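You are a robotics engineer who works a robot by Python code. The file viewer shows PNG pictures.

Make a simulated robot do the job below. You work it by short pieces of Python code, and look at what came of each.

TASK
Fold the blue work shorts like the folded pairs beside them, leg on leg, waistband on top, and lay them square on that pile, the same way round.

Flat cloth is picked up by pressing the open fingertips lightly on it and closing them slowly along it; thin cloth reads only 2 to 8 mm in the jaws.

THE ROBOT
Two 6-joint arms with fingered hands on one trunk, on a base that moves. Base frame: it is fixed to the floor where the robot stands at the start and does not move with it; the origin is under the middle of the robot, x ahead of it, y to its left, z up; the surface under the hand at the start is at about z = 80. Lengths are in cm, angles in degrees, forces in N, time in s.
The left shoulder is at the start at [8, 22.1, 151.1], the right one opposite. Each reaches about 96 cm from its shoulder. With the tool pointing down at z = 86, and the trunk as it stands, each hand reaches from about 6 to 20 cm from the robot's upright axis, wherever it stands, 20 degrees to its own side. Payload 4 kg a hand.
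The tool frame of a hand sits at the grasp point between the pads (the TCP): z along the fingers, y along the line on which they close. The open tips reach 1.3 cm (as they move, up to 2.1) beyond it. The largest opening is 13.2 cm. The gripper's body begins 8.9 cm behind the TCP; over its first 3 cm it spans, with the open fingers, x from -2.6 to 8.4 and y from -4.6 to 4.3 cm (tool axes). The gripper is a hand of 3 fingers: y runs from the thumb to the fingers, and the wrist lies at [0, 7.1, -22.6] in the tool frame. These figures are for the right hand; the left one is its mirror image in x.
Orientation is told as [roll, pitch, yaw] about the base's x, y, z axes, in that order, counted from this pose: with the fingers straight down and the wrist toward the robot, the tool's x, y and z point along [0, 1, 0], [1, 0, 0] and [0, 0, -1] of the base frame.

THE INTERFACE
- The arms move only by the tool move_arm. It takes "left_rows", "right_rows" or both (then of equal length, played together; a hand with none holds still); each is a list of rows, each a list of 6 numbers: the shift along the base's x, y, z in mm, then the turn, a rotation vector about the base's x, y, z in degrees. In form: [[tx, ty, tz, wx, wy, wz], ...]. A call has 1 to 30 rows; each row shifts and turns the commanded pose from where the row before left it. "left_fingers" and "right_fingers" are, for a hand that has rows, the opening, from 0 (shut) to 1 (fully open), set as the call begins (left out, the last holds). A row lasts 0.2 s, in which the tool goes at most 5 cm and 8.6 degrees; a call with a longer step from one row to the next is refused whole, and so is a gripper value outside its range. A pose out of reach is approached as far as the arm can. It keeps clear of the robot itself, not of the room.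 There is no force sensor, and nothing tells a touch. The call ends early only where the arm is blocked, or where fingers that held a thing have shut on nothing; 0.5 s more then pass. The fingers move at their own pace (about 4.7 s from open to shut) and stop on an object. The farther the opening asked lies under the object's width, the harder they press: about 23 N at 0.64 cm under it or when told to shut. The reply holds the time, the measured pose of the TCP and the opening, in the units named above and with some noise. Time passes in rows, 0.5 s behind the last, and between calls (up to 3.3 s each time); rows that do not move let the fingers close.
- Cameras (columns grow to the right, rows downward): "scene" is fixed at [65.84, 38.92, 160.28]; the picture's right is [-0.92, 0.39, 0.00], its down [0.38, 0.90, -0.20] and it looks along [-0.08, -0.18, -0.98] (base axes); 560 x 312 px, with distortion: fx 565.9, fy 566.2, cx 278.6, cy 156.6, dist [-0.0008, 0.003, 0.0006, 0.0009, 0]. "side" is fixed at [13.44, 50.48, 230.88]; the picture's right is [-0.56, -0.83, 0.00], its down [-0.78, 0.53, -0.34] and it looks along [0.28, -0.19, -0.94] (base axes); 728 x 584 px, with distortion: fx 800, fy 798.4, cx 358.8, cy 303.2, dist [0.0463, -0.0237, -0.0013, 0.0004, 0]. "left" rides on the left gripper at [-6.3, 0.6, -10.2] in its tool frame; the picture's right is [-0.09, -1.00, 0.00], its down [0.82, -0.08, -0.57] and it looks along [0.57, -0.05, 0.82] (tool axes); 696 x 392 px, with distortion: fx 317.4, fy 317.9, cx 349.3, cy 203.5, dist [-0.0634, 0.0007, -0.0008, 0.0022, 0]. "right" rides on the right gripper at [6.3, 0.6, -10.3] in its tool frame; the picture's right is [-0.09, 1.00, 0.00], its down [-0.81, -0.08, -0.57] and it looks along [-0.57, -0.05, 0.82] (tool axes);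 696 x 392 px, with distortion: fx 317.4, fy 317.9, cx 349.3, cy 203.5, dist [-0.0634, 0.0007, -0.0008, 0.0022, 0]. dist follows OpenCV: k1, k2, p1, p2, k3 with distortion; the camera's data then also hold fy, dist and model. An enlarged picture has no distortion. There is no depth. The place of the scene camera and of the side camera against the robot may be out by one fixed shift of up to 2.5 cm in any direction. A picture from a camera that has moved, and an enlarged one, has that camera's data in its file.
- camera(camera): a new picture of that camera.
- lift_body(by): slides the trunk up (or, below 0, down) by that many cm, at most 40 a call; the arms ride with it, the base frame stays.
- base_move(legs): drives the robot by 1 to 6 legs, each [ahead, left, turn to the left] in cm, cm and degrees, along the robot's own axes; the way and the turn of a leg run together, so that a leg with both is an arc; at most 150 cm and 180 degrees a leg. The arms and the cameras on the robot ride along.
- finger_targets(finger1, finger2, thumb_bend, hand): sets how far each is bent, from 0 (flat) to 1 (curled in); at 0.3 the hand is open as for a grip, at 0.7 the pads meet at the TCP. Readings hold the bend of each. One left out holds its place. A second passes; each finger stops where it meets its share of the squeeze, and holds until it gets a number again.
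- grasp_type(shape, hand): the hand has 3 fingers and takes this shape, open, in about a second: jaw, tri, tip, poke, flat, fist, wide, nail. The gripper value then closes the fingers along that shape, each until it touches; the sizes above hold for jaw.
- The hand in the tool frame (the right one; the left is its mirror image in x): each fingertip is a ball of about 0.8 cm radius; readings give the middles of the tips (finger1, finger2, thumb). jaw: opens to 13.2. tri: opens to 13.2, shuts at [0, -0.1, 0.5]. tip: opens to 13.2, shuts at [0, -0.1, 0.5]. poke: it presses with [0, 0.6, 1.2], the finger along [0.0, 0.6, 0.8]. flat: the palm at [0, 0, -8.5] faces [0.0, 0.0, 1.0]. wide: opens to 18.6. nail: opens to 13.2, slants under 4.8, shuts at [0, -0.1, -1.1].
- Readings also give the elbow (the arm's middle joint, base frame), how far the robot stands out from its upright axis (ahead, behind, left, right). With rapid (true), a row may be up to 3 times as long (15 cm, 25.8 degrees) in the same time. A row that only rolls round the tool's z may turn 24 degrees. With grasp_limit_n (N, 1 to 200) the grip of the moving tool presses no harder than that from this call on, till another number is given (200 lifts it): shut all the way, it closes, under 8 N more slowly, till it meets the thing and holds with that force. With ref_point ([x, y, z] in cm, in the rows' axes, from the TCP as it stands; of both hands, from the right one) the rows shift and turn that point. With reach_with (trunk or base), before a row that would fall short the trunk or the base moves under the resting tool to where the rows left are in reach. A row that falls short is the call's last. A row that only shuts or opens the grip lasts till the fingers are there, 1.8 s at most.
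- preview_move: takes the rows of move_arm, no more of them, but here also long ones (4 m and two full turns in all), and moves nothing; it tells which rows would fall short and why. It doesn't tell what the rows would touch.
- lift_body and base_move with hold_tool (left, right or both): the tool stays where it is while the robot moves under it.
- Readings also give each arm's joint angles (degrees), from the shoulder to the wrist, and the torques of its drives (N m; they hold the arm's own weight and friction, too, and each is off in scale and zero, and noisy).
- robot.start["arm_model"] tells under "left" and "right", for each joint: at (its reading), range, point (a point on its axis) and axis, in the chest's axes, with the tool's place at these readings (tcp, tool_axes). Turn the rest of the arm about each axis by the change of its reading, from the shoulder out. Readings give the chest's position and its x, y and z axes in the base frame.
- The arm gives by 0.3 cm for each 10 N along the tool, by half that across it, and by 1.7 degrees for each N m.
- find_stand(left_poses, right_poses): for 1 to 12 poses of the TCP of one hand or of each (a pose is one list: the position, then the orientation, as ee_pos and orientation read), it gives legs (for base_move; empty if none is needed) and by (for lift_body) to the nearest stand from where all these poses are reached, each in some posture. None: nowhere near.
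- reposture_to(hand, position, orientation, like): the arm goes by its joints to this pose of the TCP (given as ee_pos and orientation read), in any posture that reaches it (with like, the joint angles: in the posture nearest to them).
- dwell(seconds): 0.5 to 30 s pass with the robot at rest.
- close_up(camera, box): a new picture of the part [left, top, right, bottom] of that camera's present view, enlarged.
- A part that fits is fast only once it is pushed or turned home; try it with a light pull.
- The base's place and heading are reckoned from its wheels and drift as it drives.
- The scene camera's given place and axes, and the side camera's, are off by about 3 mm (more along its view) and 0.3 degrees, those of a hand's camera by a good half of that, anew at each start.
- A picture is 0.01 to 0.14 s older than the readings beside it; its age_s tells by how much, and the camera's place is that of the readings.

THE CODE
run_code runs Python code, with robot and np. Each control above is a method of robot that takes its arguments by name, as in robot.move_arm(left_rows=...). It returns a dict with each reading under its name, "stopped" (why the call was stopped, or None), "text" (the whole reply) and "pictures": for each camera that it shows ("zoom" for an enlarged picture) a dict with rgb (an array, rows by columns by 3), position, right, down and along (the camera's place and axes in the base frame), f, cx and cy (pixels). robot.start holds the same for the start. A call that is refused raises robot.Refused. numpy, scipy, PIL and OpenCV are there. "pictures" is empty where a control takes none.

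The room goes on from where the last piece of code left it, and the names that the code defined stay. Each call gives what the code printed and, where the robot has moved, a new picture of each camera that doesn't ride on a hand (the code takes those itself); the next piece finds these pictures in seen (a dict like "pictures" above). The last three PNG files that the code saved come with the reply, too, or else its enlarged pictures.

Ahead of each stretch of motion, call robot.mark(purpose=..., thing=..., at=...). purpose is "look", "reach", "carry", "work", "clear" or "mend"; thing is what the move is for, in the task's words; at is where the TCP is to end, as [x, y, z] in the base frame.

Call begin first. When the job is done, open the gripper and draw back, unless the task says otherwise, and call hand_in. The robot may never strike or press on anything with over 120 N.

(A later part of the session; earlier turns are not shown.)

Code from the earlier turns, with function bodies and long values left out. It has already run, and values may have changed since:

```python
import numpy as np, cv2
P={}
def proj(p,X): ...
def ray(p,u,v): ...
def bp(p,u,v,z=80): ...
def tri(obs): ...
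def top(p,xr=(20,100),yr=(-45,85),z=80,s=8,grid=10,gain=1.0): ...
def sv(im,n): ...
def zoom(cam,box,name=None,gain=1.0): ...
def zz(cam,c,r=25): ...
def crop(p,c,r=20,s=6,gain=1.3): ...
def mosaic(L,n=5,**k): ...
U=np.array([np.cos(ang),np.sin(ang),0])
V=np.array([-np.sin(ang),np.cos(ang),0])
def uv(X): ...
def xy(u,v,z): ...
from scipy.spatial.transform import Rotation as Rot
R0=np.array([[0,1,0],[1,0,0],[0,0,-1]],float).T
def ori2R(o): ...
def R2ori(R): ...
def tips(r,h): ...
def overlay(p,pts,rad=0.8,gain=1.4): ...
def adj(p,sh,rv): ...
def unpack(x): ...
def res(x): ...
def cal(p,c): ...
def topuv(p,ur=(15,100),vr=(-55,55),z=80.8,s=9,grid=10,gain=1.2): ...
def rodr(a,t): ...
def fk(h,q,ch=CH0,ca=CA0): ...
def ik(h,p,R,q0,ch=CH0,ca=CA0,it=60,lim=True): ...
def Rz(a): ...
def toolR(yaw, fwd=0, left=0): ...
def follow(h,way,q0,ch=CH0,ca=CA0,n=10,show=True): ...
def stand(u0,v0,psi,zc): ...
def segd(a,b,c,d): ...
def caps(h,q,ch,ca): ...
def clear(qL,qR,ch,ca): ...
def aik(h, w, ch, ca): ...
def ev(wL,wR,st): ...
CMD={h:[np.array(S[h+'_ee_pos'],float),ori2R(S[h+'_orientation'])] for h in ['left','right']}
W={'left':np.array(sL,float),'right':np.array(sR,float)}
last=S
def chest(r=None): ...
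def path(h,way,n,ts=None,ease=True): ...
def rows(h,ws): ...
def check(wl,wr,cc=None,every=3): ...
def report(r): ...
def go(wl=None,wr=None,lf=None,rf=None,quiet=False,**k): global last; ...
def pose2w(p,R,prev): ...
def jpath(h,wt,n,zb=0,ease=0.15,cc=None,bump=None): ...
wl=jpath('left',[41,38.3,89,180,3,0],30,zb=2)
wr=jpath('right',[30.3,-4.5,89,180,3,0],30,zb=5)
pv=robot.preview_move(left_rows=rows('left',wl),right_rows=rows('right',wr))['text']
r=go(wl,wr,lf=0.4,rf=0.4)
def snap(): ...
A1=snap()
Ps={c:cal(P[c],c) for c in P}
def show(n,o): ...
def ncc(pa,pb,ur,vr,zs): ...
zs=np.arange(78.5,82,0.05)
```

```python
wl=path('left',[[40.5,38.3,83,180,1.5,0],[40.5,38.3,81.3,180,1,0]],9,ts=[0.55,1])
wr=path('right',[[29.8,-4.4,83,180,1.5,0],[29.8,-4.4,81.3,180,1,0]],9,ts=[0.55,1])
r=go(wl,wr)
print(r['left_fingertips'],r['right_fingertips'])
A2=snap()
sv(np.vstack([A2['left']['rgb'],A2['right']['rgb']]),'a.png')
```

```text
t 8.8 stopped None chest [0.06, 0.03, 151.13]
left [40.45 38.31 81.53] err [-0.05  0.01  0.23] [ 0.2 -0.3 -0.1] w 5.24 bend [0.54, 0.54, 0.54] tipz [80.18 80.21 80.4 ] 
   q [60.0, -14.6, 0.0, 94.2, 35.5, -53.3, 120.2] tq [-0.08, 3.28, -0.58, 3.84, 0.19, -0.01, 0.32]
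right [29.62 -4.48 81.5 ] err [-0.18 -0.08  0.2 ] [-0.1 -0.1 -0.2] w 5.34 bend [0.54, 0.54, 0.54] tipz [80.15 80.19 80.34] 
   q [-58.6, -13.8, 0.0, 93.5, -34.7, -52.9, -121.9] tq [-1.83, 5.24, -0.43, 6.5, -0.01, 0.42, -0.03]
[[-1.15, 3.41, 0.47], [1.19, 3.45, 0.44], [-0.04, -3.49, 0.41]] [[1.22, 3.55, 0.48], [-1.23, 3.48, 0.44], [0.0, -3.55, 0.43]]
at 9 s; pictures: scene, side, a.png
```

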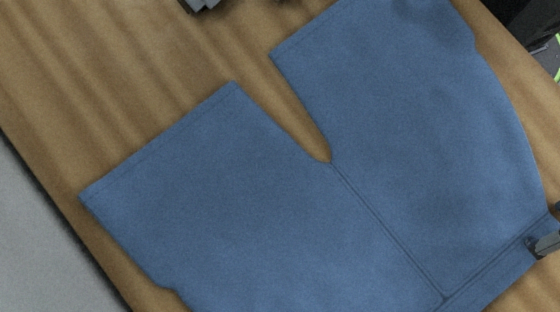

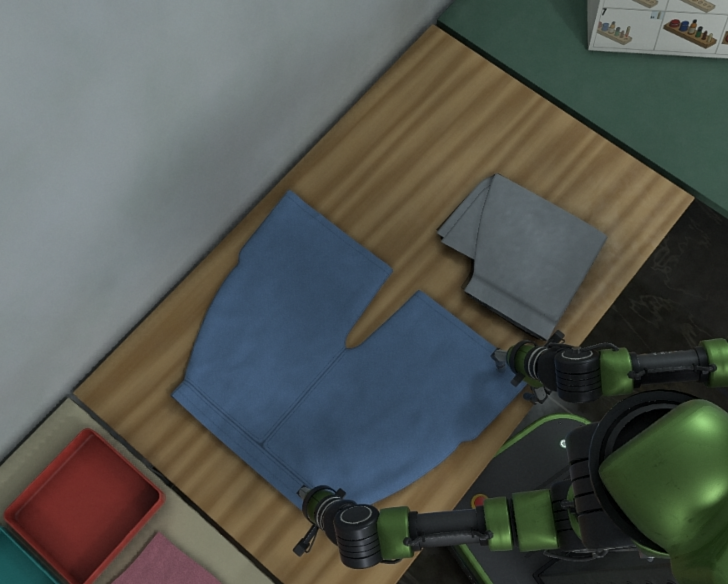

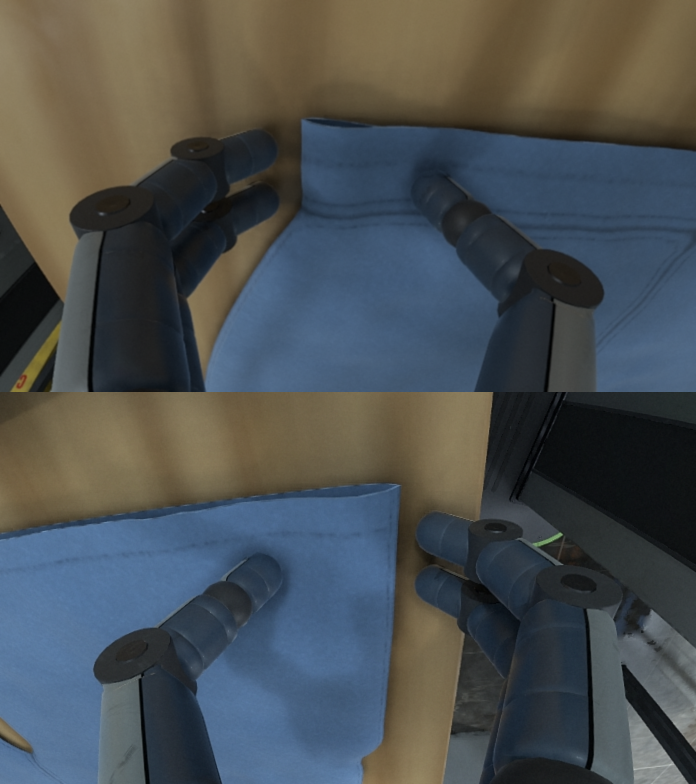

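```python
def hold(h,n): return np.array([W[h]]*n)
r=go(hold('left',3),hold('right',3),lf=0,rf=0)
print(r['left_fingertips'],r['right_fingertips'])
A3=snap()
sv(np.vstack([A3['left']['rgb'],A3['right']['rgb']]),'a.png')
zoom('left',[240,90,460,214],'b.png',1.3); zoom('right',[240,70,460,214],'c.png',1.0)
```

```text
t 12.0 stopped None chest [0.09, 0.05, 151.12]
left [40.47 38.21 81.47] err [-0.03 -0.09  0.17] [ 0.1 -0.2 -0.1] w 0.99 bend [0.74, 0.74, 0.61] tipz [80.45 80.33 80.49] 
   q [59.9, -14.7, 0.0, 94.1, 35.4, -53.3, 120.3] tq [-0.26, 6.41, -0.61, 4.61, -0.23, 0.38, 0.18]
right [29.63 -4.38 81.53] err [-0.17  0.02  0.23] [ 0.  -0.1 -0.2] w 0.55 bend [0.74, 0.74, 0.64] tipz [80.4  80.37 80.57] 
   q [-58.6, -13.7, 0.0, 93.5, -34.6, -52.9, -121.9] tq [-0.8, 3.16, 0.14, 5.56, -0.1, -0.2, -0.15]
[[-1.22, -0.26, 0.23], [1.23, -0.22, 0.34], [0.0, -1.96, 0.22]] [[1.13, -0.17, 0.33], [-1.24, -0.1, 0.36], [0.06, -1.47, 0.19]]
at 12 s; pictures: scene, side, a.png, b.png, c.png
```

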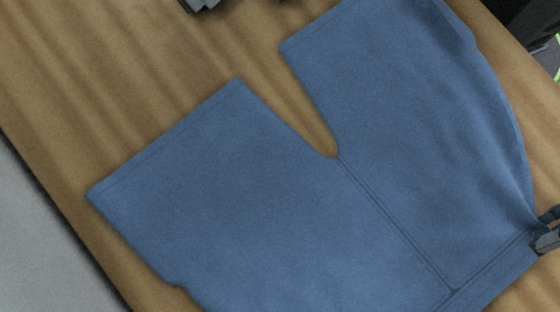

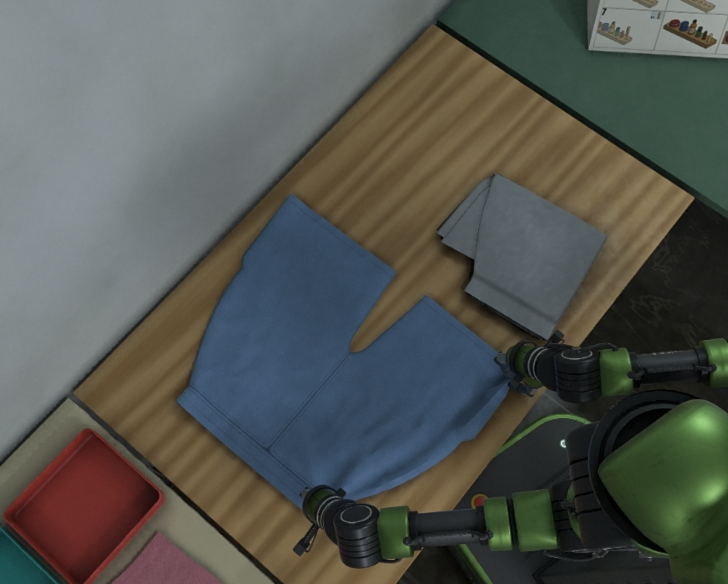

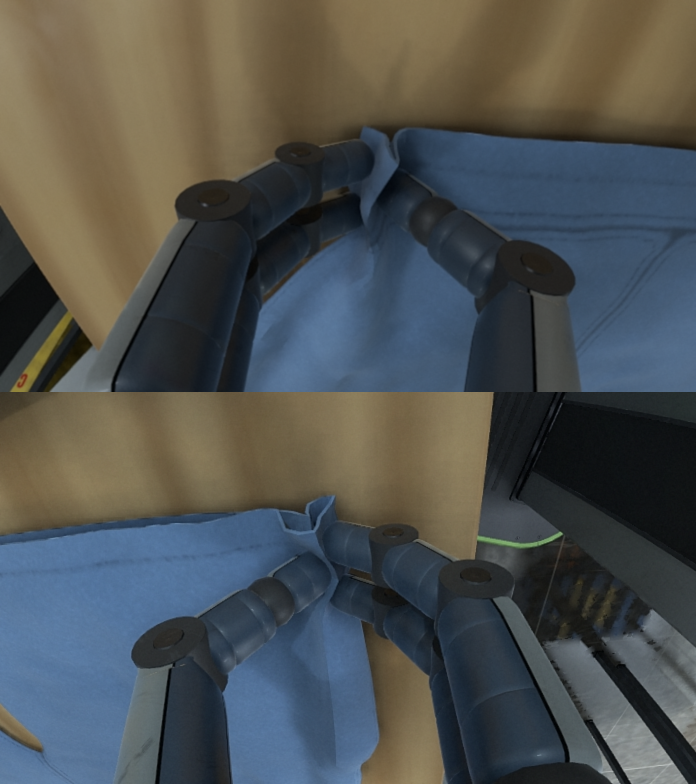

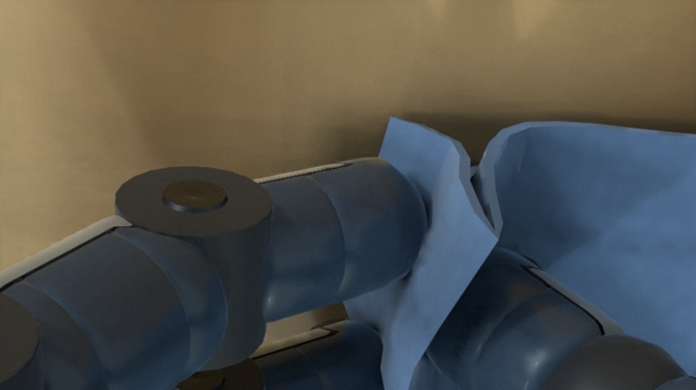

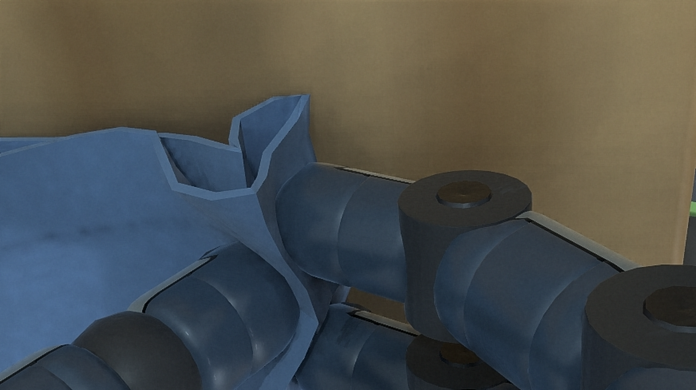

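```python
wl=path('left',[[38.5,38.3,84.5,180,0,0],[33,38.3,89.5,180,-6,0],[28,38.3,95.5,180,-12,0]],18,ts=[0.25,0.62,1])
wr=path('right',[[28.3,-4.4,87,180,0,0],[25.5,-4.4,97,180,-4,0],[24,-4.4,106.5,180,-8,0]],18,ts=[0.25,0.62,1])
check(wl,wr)
ch,ca=chest()
for h,w in(('left',wl),('right',wr)):
    q,e,m=aik(h,w[-1],ch,ca); pts=fk(h,q,ch,ca)[2]; print(h,'elbow',pts[3].round(0),'wrist',pts[5].round(0))
```

```text
0 [ 60. -14.  94.  35. -54. 121.] [ -58.  -14.   94.  -33.  -53. -123.] [0. 0.] clr 9.5
3 [ 61. -16.  98.  33. -57. 122.] [ -59.  -15.  101.  -32.  -58. -126.] [0. 0.] clr 7.6
6 [ 63. -18. 105.  32. -62. 123.] [ -60.  -17.  110.  -29.  -66. -130.] [0. 0.] clr 5.1
9 [ 66. -21. 112.  28. -70. 124.] [ -61.  -17.  121.  -26.  -78. -135.] [0. 0.] clr 3.7
12 [ 69. -22. 119.  25. -78. 125.] [ -61.  -16.  129.  -24.  -88. -139.] [0. 0.] clr 4.8
15 [ 71. -23. 124.  24. -84. 125.] [ -61.  -13.  134.  -23.  -96. -142.] [0. 0.] clr 6.6
17 [ 72. -23. 126.  23. -87. 125.] [ -61.  -12.  136.  -22. -100. -143.] [0. 0.] clr 6.9
left max step 15.8 1.4
right max step 21.7 0.9
every row is in reach
left fingertips at the last pose, as now bent (base frame): [[16.6, 45.5, 95.3], [17.2, 43.1, 95.3], [18.6, 44.8, 95.0]]
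right fingertips at the last pose, as now bent (base frame): [[24.5, 0.8, 106.2], [23.8, 3.1, 106.3], [25.5, 2.3, 106.2]]
left elbow [  4.  11. 115.] wrist [ 15.  44. 119.]
right elbow [  6. -25. 114.] wrist [ 21.   1. 130.]
at 12 s; pictures: scene, side
```

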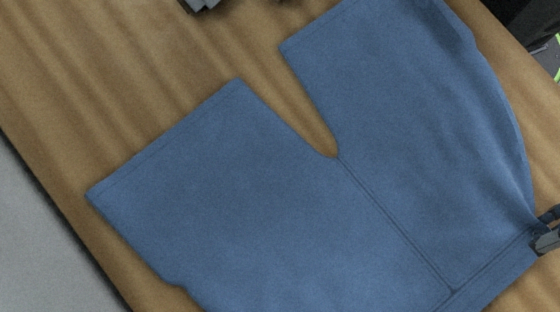

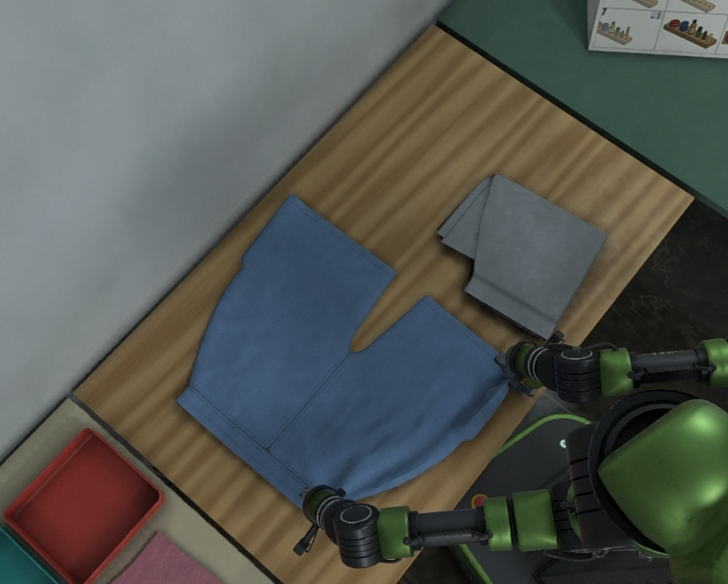

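```python
wl=path('left',[[38.5,38.2,84.5,180,0,0],[33,38.0,89.5,180,-6,0],[28.3,37.9,95.5,180,-13,0]],18,ts=[0.25,0.62,1])
wr=path('right',[[28.3,-4.4,87,180,0,0],[25.5,-4.3,97,180,-4,0],[24,-4.3,106.3,180,-8,0]],18,ts=[0.25,0.62,1])
robot.mark(purpose='work',thing='fold the blue work shorts leg on leg',at=xy(64,-4,84).round(1).tolist())
r=go(wl,wr)
A4=snap()
sv(np.vstack([A4['left']['rgb'],A4['right']['rgb']]),'a.png')
sv(topuv(A4['side'],gain=1.4,z=80.6),'b.png')
```

```text
t 16.5 stopped None chest [0.11, 0.07, 151.12]
left [28.21 37.88 95.57] err [-0.09 -0.02  0.07] [-0.1 -0.  -0.1] w 0.86 bend [0.74, 0.74, 0.62] tipz [94.49 94.39 94.11] 
   q [71.0, -23.6, 0.0, 126.5, 22.2, -87.2, 126.2] tq [-0.15, 1.91, 0.17, 5.78, 0.24, 0.2, 0.23]
right [ 23.84  -4.34 106.36] err [-0.16 -0.04  0.06] [-0.3 -0.2 -0.1] w 0.49 bend [0.74, 0.74, 0.64] tipz [105.27 105.18 105.23] 
   q [-62.2, -12.2, 0.0, 136.3, -23.4, -100.2, -142.3] tq [-1.45, 5.48, 0.01, 7.28, -0.19, 0.16, -0.17]
at 17 s; pictures: scene, side, a.png, b.png
```

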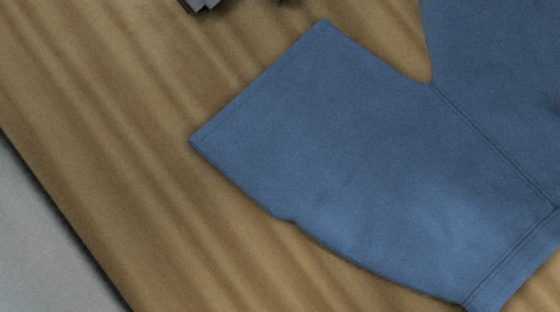

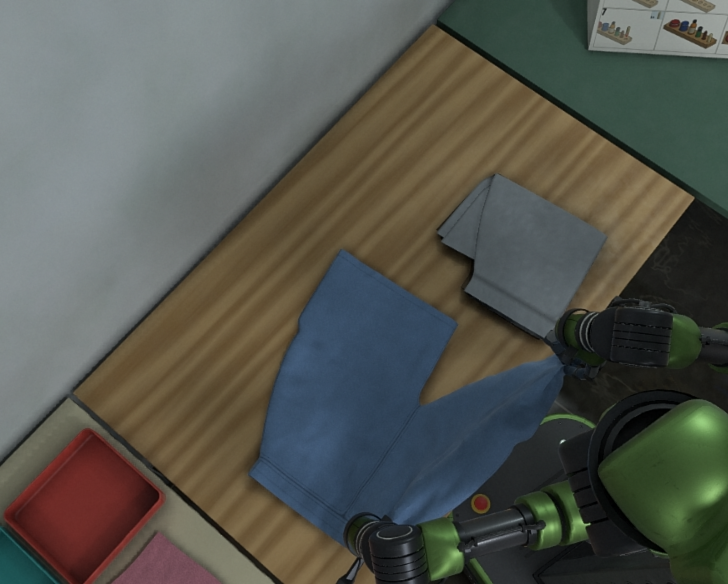

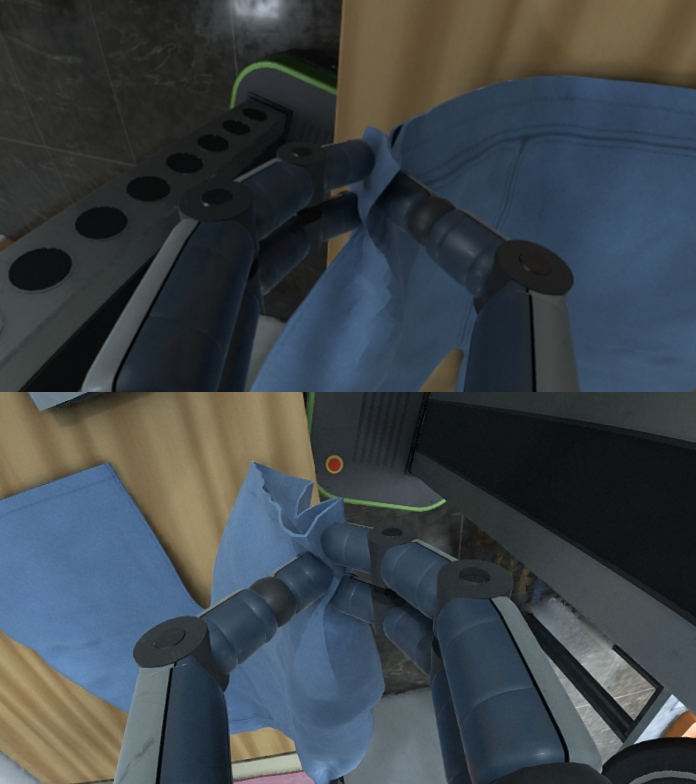

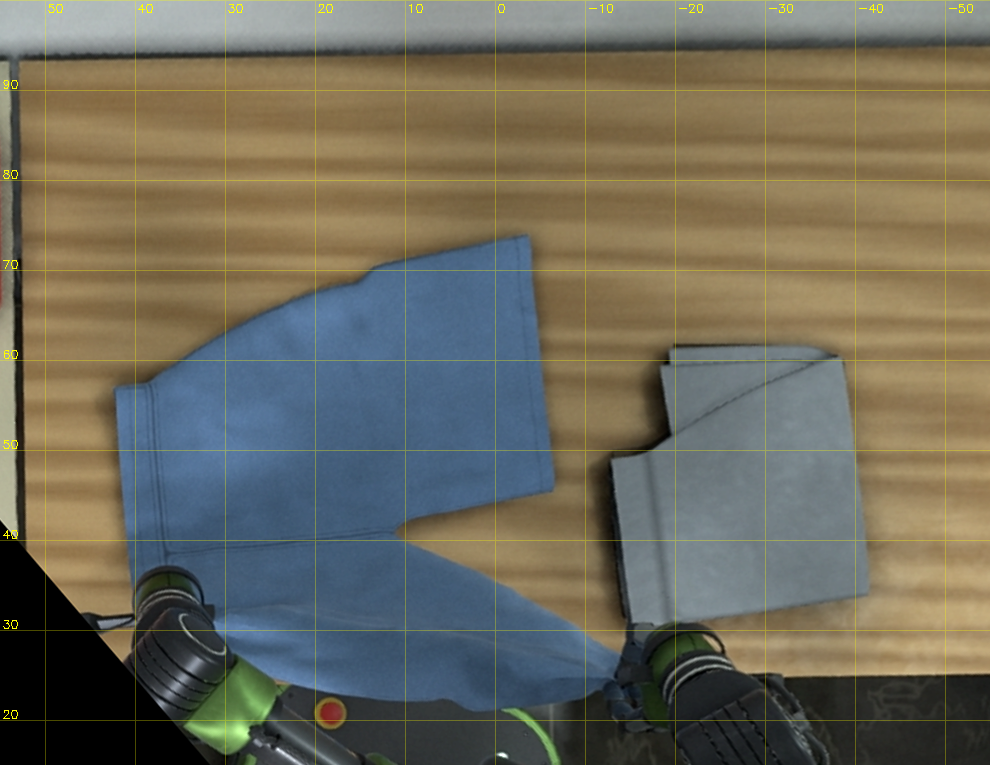

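```python
show('near inner hem',[(A4['right'],252,70),(A4['side'],555,357)])
for z in [81,83,85,87]: print(z,uv(bp(A4['right'],252,70,z)))
show('crotch',[(A4['right'],208,218),(A4['side'],420,405),(A4['scene'],431,84)])
show('far inner hem',[(A4['right'],110,70),(A4['side'],458,323),(A4['scene'],323,18)])
show('far hem',[(A4['side'],342,250),(A4['scene'],188,139)])
print(uv(bp(A4['scene'],188,139,80.9)),uv(bp(A4['side'],342,250,80.9)),uv(bp(A4['side'],250,473,81.4)))
show('junc',[(A4['left'],523,138),(A4['scene'],553,208)])
zoom('right',[190,40,410,230],'a.png',1.0)
zoom('side',[380,300,600,500],'b.png',1.5)
```

```text
near inner hem [27.35 -7.17 97.26] [0.53 0.53]
81 [30.53 -4.54 81.  ]
83 [30.21 -4.88 83.  ]
85 [29.88 -5.22 85.  ]
87 [29.55 -5.56 87.  ]
crotch [40.51 11.89 82.39] [0.12 0.24 0.19]
far inner hem [45.52 -6.68 79.72] [0.14 0.22 0.09]
far hem [73.45 -3.51 80.92] [0.07 0.07]
[73.44 -3.59 80.9 ] [73.46 -3.44 80.9 ] [56.57 41.95 81.4 ]
junc [38.51 36.28 81.56] [0.27 0.27]
at 19 s; pictures: a.png, b.png
```

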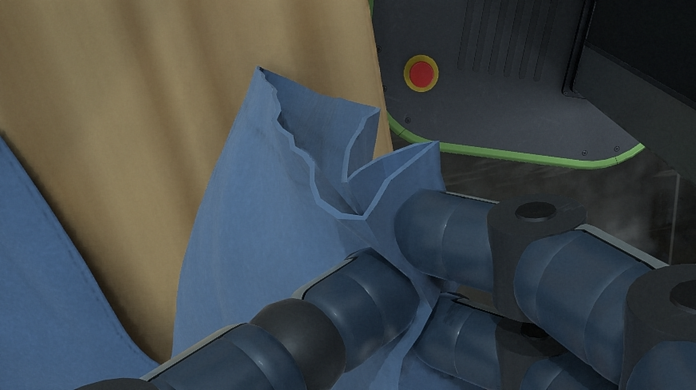

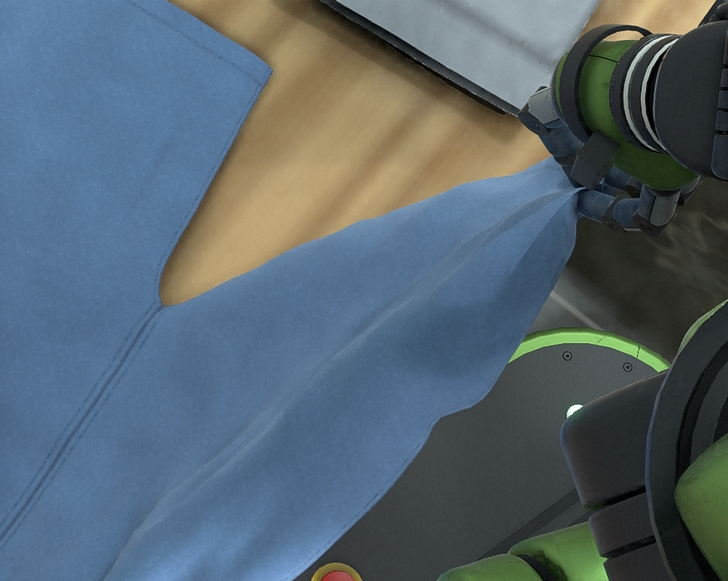

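```python
wl=path('left',[[31.5,38.0,96,180,-18,0],[37,38.1,95.3,180,-25,0],[46,38.8,92,180,-35,0]],14,ts=[0.25,0.55,1])
wr=path('right',[[30,-4.2,107,180,-14,0],[40,-3.8,105,180,-24,0],[55,-2.6,99.5,180,-28,0]],14,ts=[0.25,0.55,1])
print(np.linalg.norm(wl[:,:3]-wr[:,:3],axis=1).round(1))
check(wl,wr)
```

```text
[43.8 43.7 43.7 43.6 43.6 43.4 43.2 43.1 43.  43.  43.  43.  43.  43. ]
0 [ 68. -22. 126.  20. -87. 129.] [ -59.  -10.  135.  -21. -101. -145.] [0. 0.] clr 8.1
3 [ 61. -18. 123.  16. -89. 136.] [ -51.   -2.  128.  -16. -104. -151.] [0. 0.] clr 13.1
6 [ 52.  -9. 115.   9. -92. 145.] [ -42.   13.  107.   -8. -104. -156.] [0. 0.] clr 17.9
9 [ 45.   0. 102.   5. -93. 151.] [ -37.   26.   82.   -5.  -96. -159.] [0. 0.] clr 19.3
12 [ 42.   8.  90.   3. -92. 153.] [ -35.   37.   60.   -4.  -85. -160.] [0. 0.] clr 20.5
13 [ 41.  10.  86.   2. -91. 154.] [ -35.   40.   52.   -4.  -81. -160.] [0. 0.] clr 21.0
left max step 18.8 2.3
right max step 34.6 3.6
every row is in reach
left fingertips at the last pose, as now bent (base frame): [[33.7, 50.7, 91.8], [34.3, 48.3, 91.8], [35.4, 49.9, 90.9]]
right fingertips at the last pose, as now bent (base frame): [[53.8, 10.7, 99.3], [53.2, 13.0, 99.3], [54.6, 12.1, 98.8]]
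at 19 s; pictures: scene, side
```

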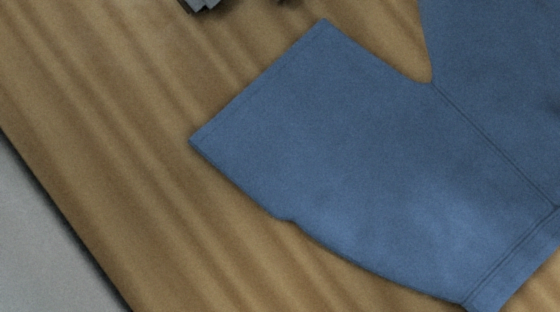

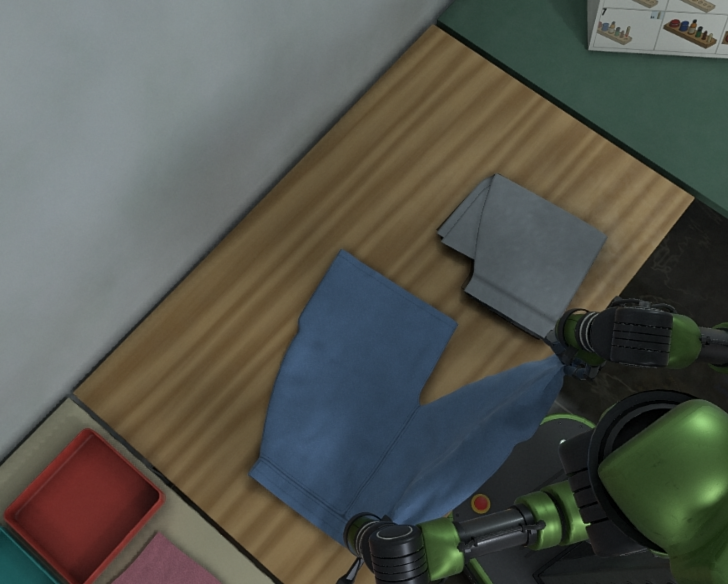

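```python
wl=path('left',[[31.5,38.0,96,180,-18,0],[37,38.1,95.3,180,-25,0],[46,38.8,92,180,-35,0]],16,ts=[0.25,0.55,1])
wr=path('right',[[30,-4.2,107,180,-14,0],[40,-3.8,105,180,-24,0],[55,-2.6,99.5,180,-30,0]],16,ts=[0.25,0.55,1])
r=go(wl,wr)
A5=snap()
sv(np.vstack([A5['left']['rgb'],A5['right']['rgb']]),'a.png')
zoom('side',[230,230,560,560],'b.png',1.5)
```

```text
t 22.7 stopped None chest [0.35, 0.23, 151.12]
left [45.87 38.8  92.09] err [-0.13  0.    0.09] [-0.1  0.2 -0. ] w 0.68 bend [0.74, 0.74, 0.62] tipz [90.77 90.89 89.99] 
   q [41.8, 8.7, 0.0, 87.9, 2.3, -92.2, 153.7] tq [-0.51, 17.16, -0.52, 5.5, -0.02, -0.07, 0.26]
right [54.8  -2.63 99.55] err [-0.2  -0.03  0.05] [-0.3 -0.1 -0.2] w 0.49 bend [0.74, 0.74, 0.65] tipz [98.44 98.38 97.93] 
   q [-35.1, 40.0, 0.0, 52.9, -3.7, -83.5, -159.9] tq [-1.18, 24.7, -0.22, 7.99, -0.09, 0.03, -0.12]
at 23 s; pictures: scene, side, a.png, b.png
```

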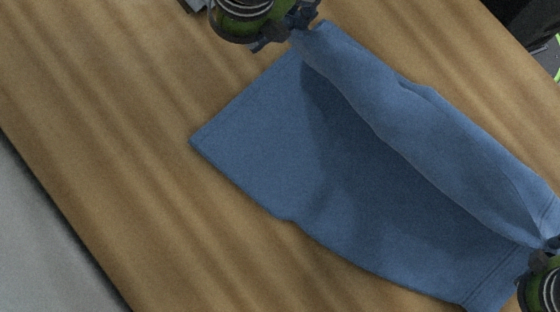

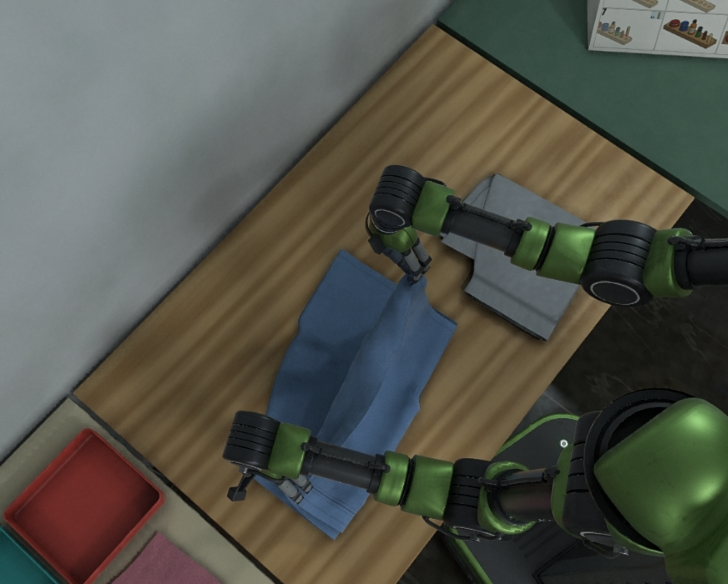

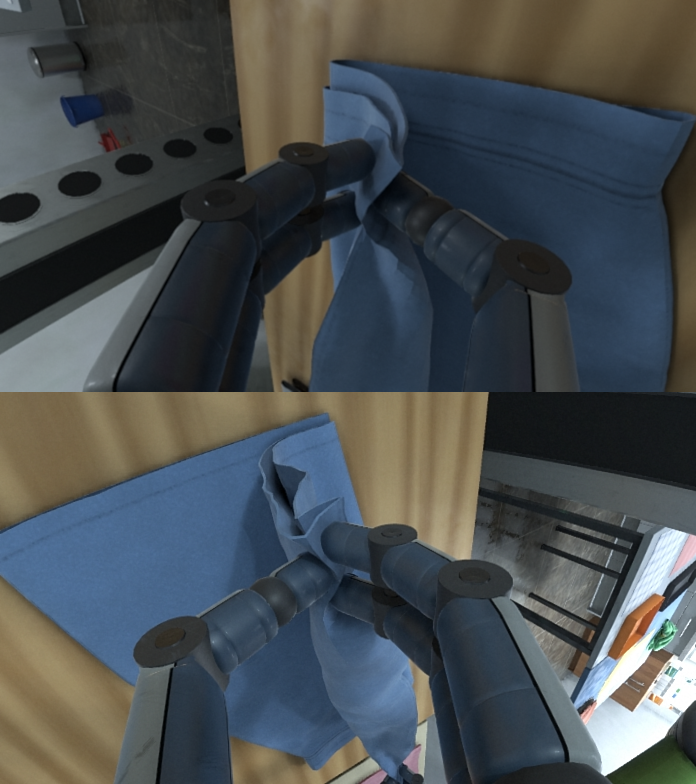

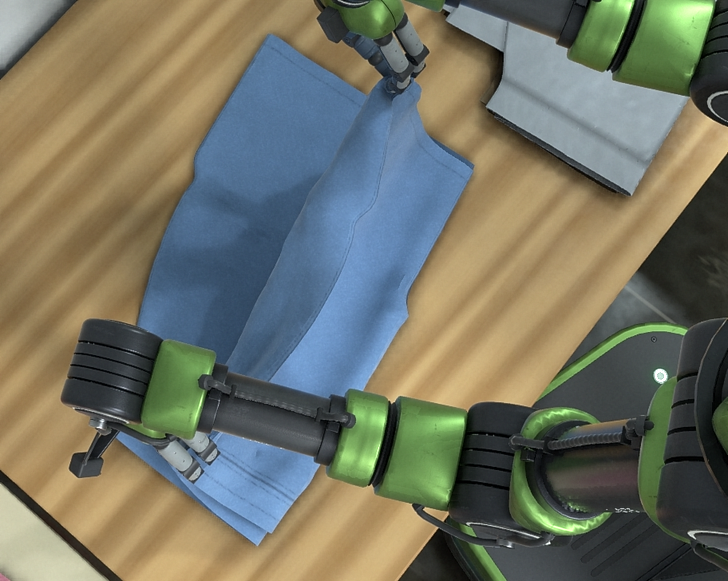

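```python
for psi in [0,8]:
  for zc in [135,130]:
    st=(0,0,psi,zc); print(st)
    print(' now ',ev(list(W['left']),list(W['right']),st))
    print(' rel ',ev([51.3,39.3,84.8,182,-38,0],[69,-1,84,183,-28,0],st))
    print(' gr2 ',ev([43,14.6,82,95,0,0],[67.5,16.8,82,185,0,0],st))
    print(' up  ',ev([43,14.6,106,95,0,-15],[67.5,16.8,106,185,0,0],st[:3]+(zc+15,)))
for st in [(-3,-32,-12,135),(-3,-32,0,135),(-3,-25,-12,135)]:
    print(st,ev([35,-41,85,97,0,0],[58,-38,85,180,0,20],st),'\n',ev([35,-41,85,97,0,10],[58,-38,85,170,0,30],st))
zoom('scene',[280,0,560,280],'a.png',1.5)
```

```text
(0, 0, 0, 135)
 now  (np.float64(23.4), 0, [20.0, 20.0, 99.0, 2.0, -115.0, 161.0], [-20.0, 36.0, 88.0, -4.0, -114.0, -161.0])
 rel  None
 gr2  (np.float64(3.8), 15, [-1.0, -5.0, 113.0, 41.0, -100.0, 106.0], [-36.0, 53.0, 24.0, -28.0, -45.0, -135.0])
 up   (np.float64(6.4), 5, [9.0, -1.0, 120.0, 60.0, -110.0, 114.0], [-36.0, 48.0, 49.0, -22.0, -63.0, -145.0])
(0, 0, 0, 130)
 now  (np.float64(23.6), -7, [20.0, 24.0, 103.0, 2.0, -122.0, 161.0], [-20.0, 40.0, 90.0, -4.0, -120.0, -162.0])
 rel  (np.float64(26.7), 7, [18.0, 28.0, 82.0, -1.0, -108.0, 163.0], [-18.0, 66.0, 12.0, -2.0, -66.0, -164.0])
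 gr2  (np.float64(3.7), 8, [-1.0, -2.0, 119.0, 42.0, -107.0, 112.0], [-36.0, 49.0, 42.0, -23.0, -57.0, -142.0])
 up   (np.float64(5.2), 1, [9.0, 3.0, 126.0, 63.0, -114.0, 123.0], [-36.0, 49.0, 56.0, -21.0, -70.0, -148.0])
(0, 0, 8, 135)
 now  (np.float64(23.9), -3, [10.0, 24.0, 93.0, 2.0, -112.0, 163.0], [-12.0, 31.0, 96.0, -4.0, -118.0, -162.0])
 rel  (np.float64(25.5), 7, [8.0, 31.0, 68.0, -1.0, -97.0, 165.0], [-9.0, 51.0, 32.0, -2.0, -72.0, -165.0])
 gr2  (np.float64(3.7), 16, [-10.0, 0.0, 108.0, 40.0, -99.0, 107.0], [-29.0, 41.0, 47.0, -24.0, -55.0, -140.0])
 up   (np.float64(5.6), 7, [-2.0, 3.0, 115.0, 59.0, -108.0, 115.0], [-29.0, 41.0, 62.0, -21.0, -69.0, -147.0])
(0, 0, 8, 130)
 now  (np.float64(23.9), -9, [10.0, 27.0, 97.0, 2.0, -120.0, 163.0], [-12.0, 36.0, 98.0, -4.0, -124.0, -162.0])
 rel  (np.float64(25.1), 7, [8.0, 32.0, 75.0, -1.0, -105.0, 165.0], [-9.0, 49.0, 45.0, -2.0, -82.0, -165.0])
 gr2  (np.float64(3.6), 9, [-10.0, 2.0, 114.0, 42.0, -106.0, 113.0], [-29.0, 41.0, 56.0, -22.0, -63.0, -144.0])
 up   (np.float64(4.4), 3, [-2.0, 7.0, 120.0, 62.0, -112.0, 123.0], [-29.0, 43.0, 67.0, -20.0, -76.0, -149.0])
(-3, -32, -12, 135) (np.float64(0.9), 9, [-30.0, -6.0, 119.0, 25.0, -82.0, 142.0], [-23.0, 22.0, 82.0, 9.0, -61.0, -163.0]) 
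 (np.float64(-0.0), 19, [-34.0, -1.0, 116.0, 17.0, -89.0, 147.0], [-20.0, 21.0, 81.0, 13.0, -60.0, -153.0])
(-3, -32, 0, 135) (np.float64(0.4), 9, [-40.0, 2.0, 112.0, 26.0, -83.0, 140.0], [-10.0, 14.0, 93.0, 9.0, -64.0, -163.0]) 
 (np.float64(-0.6), 19, [-44.0, 6.0, 108.0, 18.0, -89.0, 144.0], [-7.0, 14.0, 92.0, 13.0, -64.0, -153.0])
(-3, -25, -12, 135) (np.float64(-1.0), 1, [-37.0, 2.0, 111.0, 21.0, -79.0, 149.0], [-15.0, 21.0, 84.0, 15.0, -63.0, -171.0]) 
 (np.float64(-2.2), 10, [-41.0, 7.0, 107.0, 14.0, -87.0, 152.0], [-12.0, 20.0, 83.0, 19.0, -63.0, -162.0])
at 23 s; pictures: a.png
```

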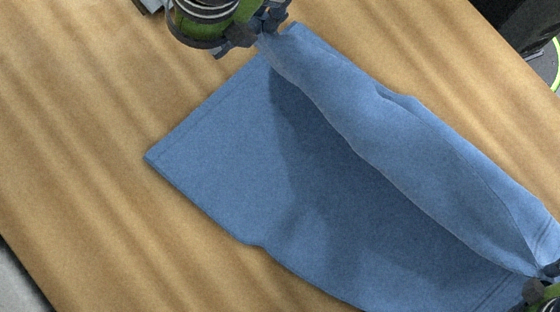

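```python
r=robot.lift_body(by=-12.5,hold_tool='both'); last=r; report(r); print(r['robot x, y, heading'])
if not r['stopped']:
    r=robot.base_move(legs=[[0,0,23]],hold_tool='both'); last=r; report(r); print(r['robot x, y, heading'],r['text'][:300])
A6=snap()
sv(np.vstack([A6['left']['rgb'],A6['right']['rgb']]),'a.png')
```

```text
t 25.5 stopped None chest [0.37, 0.24, 138.73]
left [45.9  38.81 92.14] err [-0.1   0.01  0.14] [-0.1  0.1 -0. ] w 0.68 bend [0.74, 0.74, 0.62] tipz [90.82 90.94 90.04] 
   q [41.8, 12.1, 0.0, 104.7, 2.5, -112.2, 154.5] tq [-0.33, 19.29, -0.18, 4.75, -0.11, -0.28, 0.24]
right [54.86 -2.62 99.62] err [-0.14 -0.02  0.12] [-0.3 -0.1 -0.2] w 0.49 bend [0.74, 0.74, 0.65] tipz [98.51 98.45 98.  ] 
   q [-35.1, 42.6, 0.0, 69.1, -3.8, -102.2, -161.1] tq [-1.48, 25.29, -0.35, 7.59, 0.02, -0.07, -0.18]
[0.06, -0.14, -0.1]
t 29.4 stopped None chest [0.36, 0.23, 138.75]
left [45.73 39.   92.12] err [-0.27  0.2   0.12] [-0.2  0.2  0.3] w 0.67 bend [0.74, 0.74, 0.62] tipz [90.8  90.92 90.02] 
   q [10.6, 21.6, 0.0, 90.8, 1.8, -107.8, 162.4] tq [-0.78, 23.78, -0.11, 4.77, -0.03, -0.19, 0.34]
right [54.91 -2.38 99.58] err [-0.09  0.22  0.08] [0.  0.2 0.4] w 0.49 bend [0.74, 0.74, 0.65] tipz [98.46 98.42 97.96] 
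   q [-12.6, 28.5, 0.0, 94.0, -3.6, -113.1, -161.6] tq [-1.54, 19.67, -0.05, 6.92, 0.03, 0.04, -0.2]
[0.03, -0.08, 23.4] time_s: 29.4
left_ee_pos: [33.82, 49.68, 92.12]
left_orientation: [0.2, -35.3, -164.5]
left_width: 0.67
left_shape: jaw
left_bend: [0.74, 0.74, 0.62]
left_fingertips: [[-1.16, -0.29, 0.43], [1.23, -0.22, 0.34], [0.05, -1.84, 0.29]]
left_joint angles: [10.6, 21.6, 0.0, 90.8, 1.8, -107.8, 162.4]
left_
at 30 s; pictures: scene, side, a.png
```

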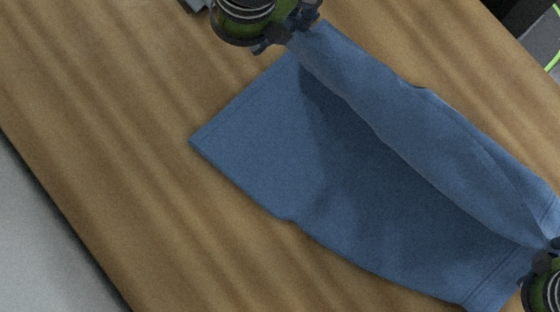

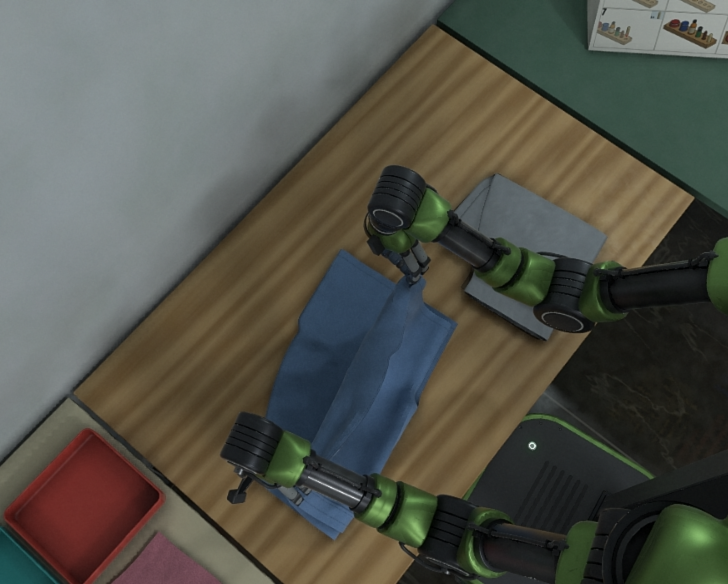

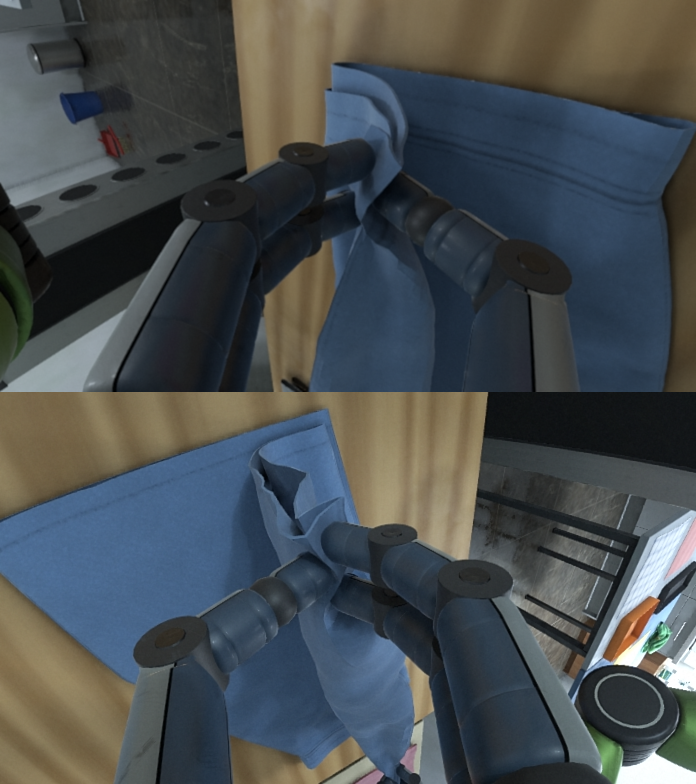

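```python
def sync():
    for h in W:
        CMD[h]=[np.array(last[h+'_ee_pos'],float),ori2R(last[h+'_orientation'])]; W[h]=pose2w(*CMD[h],W[h])
sync(); print(W)
print('far inner hem by hand cam',uv(bp(A6['right'],328,17,80.2)),'before',uv(bp(A5['right'],330,21,80.2)))
print('far hem',uv(bp(A6['scene'],189,140,80.9)),uv(bp(A6['side'],343,251,80.9)))
wl=path('left',[[49.2,39.2,88.8,182,-38,0],[51.2,39.4,85.2,183,-40,0]],12,ts=[0.5,1])
wr=path('right',[[63.5,-1.6,92.3,182,-30,0],[68.7,-1.1,84.3,183,-28,0]],12,ts=[0.5,1])
print(np.linalg.norm(wl[:,:3]-wr[:,:3],axis=1).round(1))
check(wl,wr)
```

```text
{'left': array([ 45.73054501,  38.995026  ,  92.12      , 180.38665796,
       -35.2986503 ,  -0.38665796]), 'right': array([ 5.49072445e+01, -2.38300182e+00,  9.95800000e+01,  1.80520318e+02,
       -3.01996892e+01, -1.75303057e-01])}
far inner hem by hand cam [45.3 -6.7 80.2] before [45.14 -6.62 80.2 ]
far hem [73.41 -3.38 80.9 ] [73.15 -3.4  80.9 ]
[43.  43.1 43.1 43.2 43.3 43.4 43.5 43.7 43.8 43.9 44.  44.1]
0 [  10.   23.   88.    1. -106.  163.] [ -12.   30.   90.   -3. -110. -162.] [0. 0.] clr 24.0
3 [  10.   26.   81.    0. -103.  164.] [ -11.   35.   76.   -2. -101. -163.] [0. 0.] clr 24.2
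6 [  9.  29.  71.  -1. -98. 165.] [ -10.   42.   56.   -2.  -87. -164.] [0. 0.] clr 24.5
9 [  8.  32.  63.  -2. -94. 166.] [  -9.   49.   34.   -2.  -72. -165.] [0. 0.] clr 25.1
11 [  8.  33.  60.  -2. -92. 166.] [  -9.   59.   12.   -2.  -59. -164.] [0.  0.1] clr 26.5
left max step 9.8 0.6
right max step 23.0 0.4
every row is in reach
left fingertips at the last pose, as now bent (base frame): [[38.6, 52.6, 84.8], [39.3, 50.3, 84.8], [40.1, 51.9, 83.9]]
right fingertips at the last pose, as now bent (base frame): [[66.8, 15.8, 84.0], [66.1, 18.1, 84.1], [67.6, 17.3, 83.5]]
at 30 s; pictures: scene, side
```

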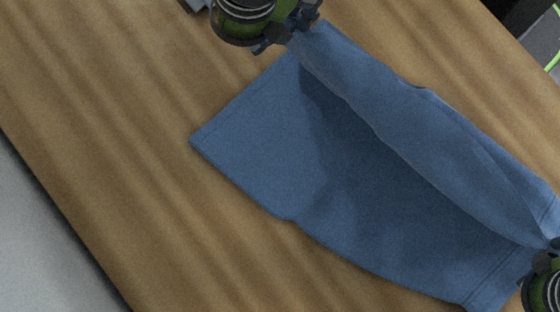

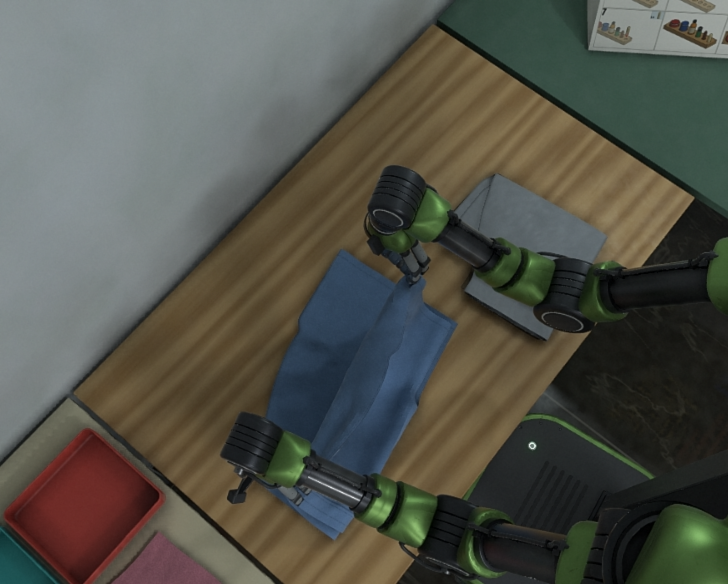

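```python
wl=path('left',[[49.2,39.2,88.8,182,-38,0],[51.0,39.3,85.0,183,-40,0]],12,ts=[0.5,1])
wr=path('right',[[63.3,-1.6,92.3,182,-30,0],[68.3,-1.1,84.2,183,-26,0]],12,ts=[0.5,1])
r=go(wl,wr)
A7=snap()
sv(np.vstack([A7['left']['rgb'],A7['right']['rgb']]),'a.png')
sv(topuv(A7['side'],ur=(25,85),vr=(-20,55),s=12,grid=5,gain=1.4,z=81.3),'b.png')
```

```text
t 32.8 stopped None chest [0.43, 0.26, 138.75]
left [51.05 39.24 85.01] err [ 0.05 -0.06  0.01] [ 0.  -0.6  0. ] w 0.68 bend [0.74, 0.74, 0.62] tipz [83.73 83.77 82.82] 
   q [8.2, 31.0, 0.0, 63.0, -1.6, -92.8, 166.1] tq [0.71, 27.54, -0.53, 5.5, -0.38, -0.3, 0.13]
right [68.31 -1.04 84.16] err [ 0.01  0.06 -0.04] [-0.   0.2 -0.2] w 0.49 bend [0.74, 0.74, 0.65] tipz [83.02 83.02 82.62] 
   q [-9.7, 47.5, 0.0, 34.6, -2.5, -68.2, -164.1] tq [-0.39, 25.61, -0.51, 8.17, -0.33, 0.24, -0.26]
at 33 s; pictures: scene, side, a.png, b.png
```

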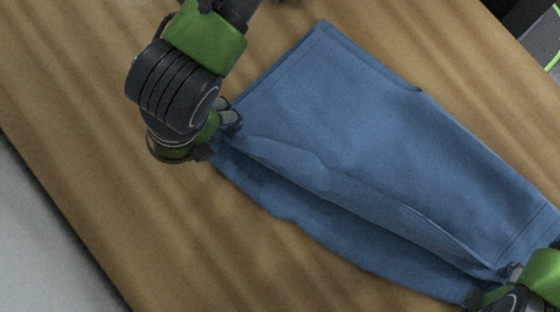

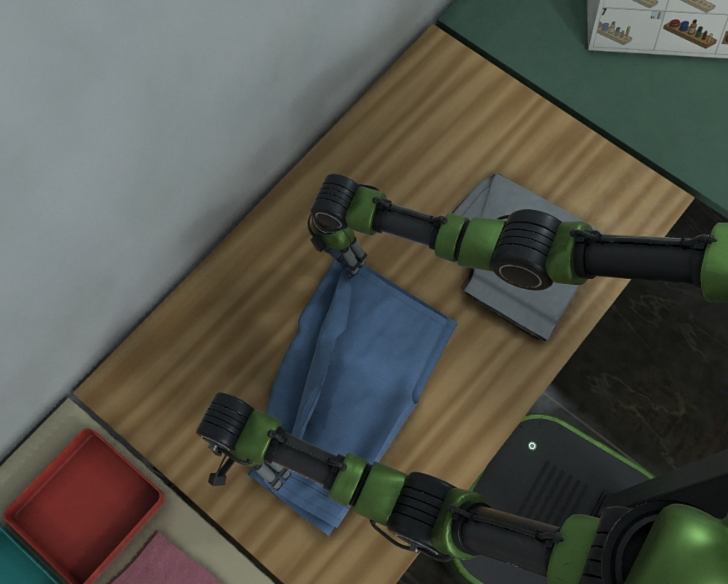

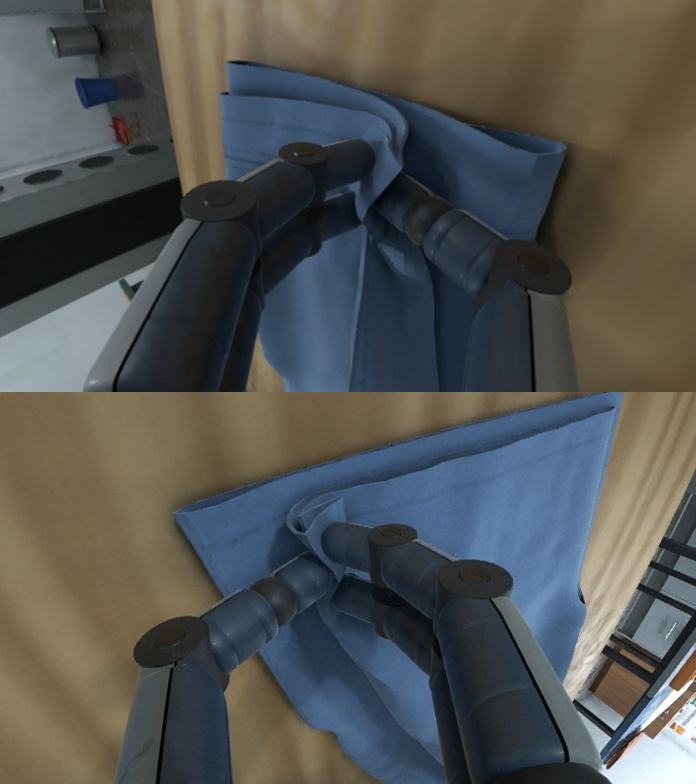

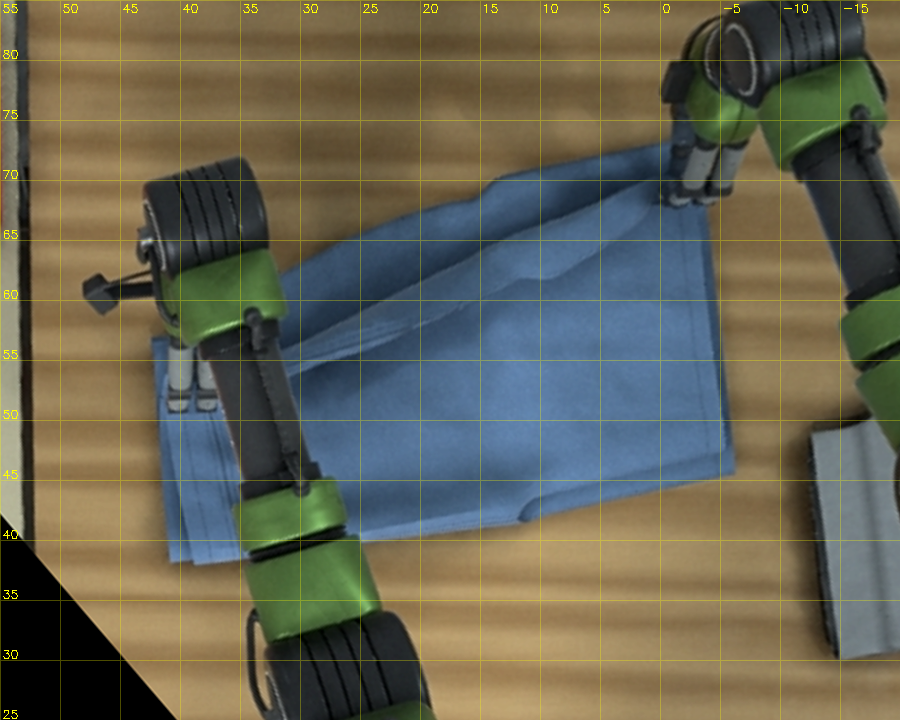

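```python
wl=path('left',[[50.6,39.2,84.7,183,-36,0]],5)
wr=path('right',[[65.6,-1.7,82.9,183,-24,0]],5)
r=go(wl,wr)
A8=snap()
sv(np.vstack([A8['left']['rgb'],A8['right']['rgb']]),'a.png')
sv(topuv(A8['side'],ur=(25,85),vr=(-20,55),s=12,grid=5,gain=1.4,z=81.3),'b.png')
```

```text
t 34.7 stopped None chest [0.41, 0.25, 138.75]
left [50.62 39.19 84.71] err [ 0.02 -0.01  0.01] [ 0.1  0.1 -0.1] w 0.68 bend [0.74, 0.74, 0.62] tipz [83.43 83.47 82.59] 
   q [8.6, 27.8, 0.0, 68.6, -0.8, -91.8, 165.7] tq [0.06, 26.44, -0.15, 5.27, -0.25, -0.32, 0.21]
right [65.64 -1.72 82.93] err [ 0.04 -0.02  0.03] [-0.2 -0.  -0.2] w 0.49 bend [0.74, 0.74, 0.65] tipz [81.79 81.78 81.44] 
   q [-10.2, 37.7, 0.0, 50.7, -3.5, -72.5, -163.7] tq [-1.14, 21.63, -0.26, 7.01, 0.1, -0.06, -0.18]
at 35 s; pictures: scene, side, a.png, b.png
```

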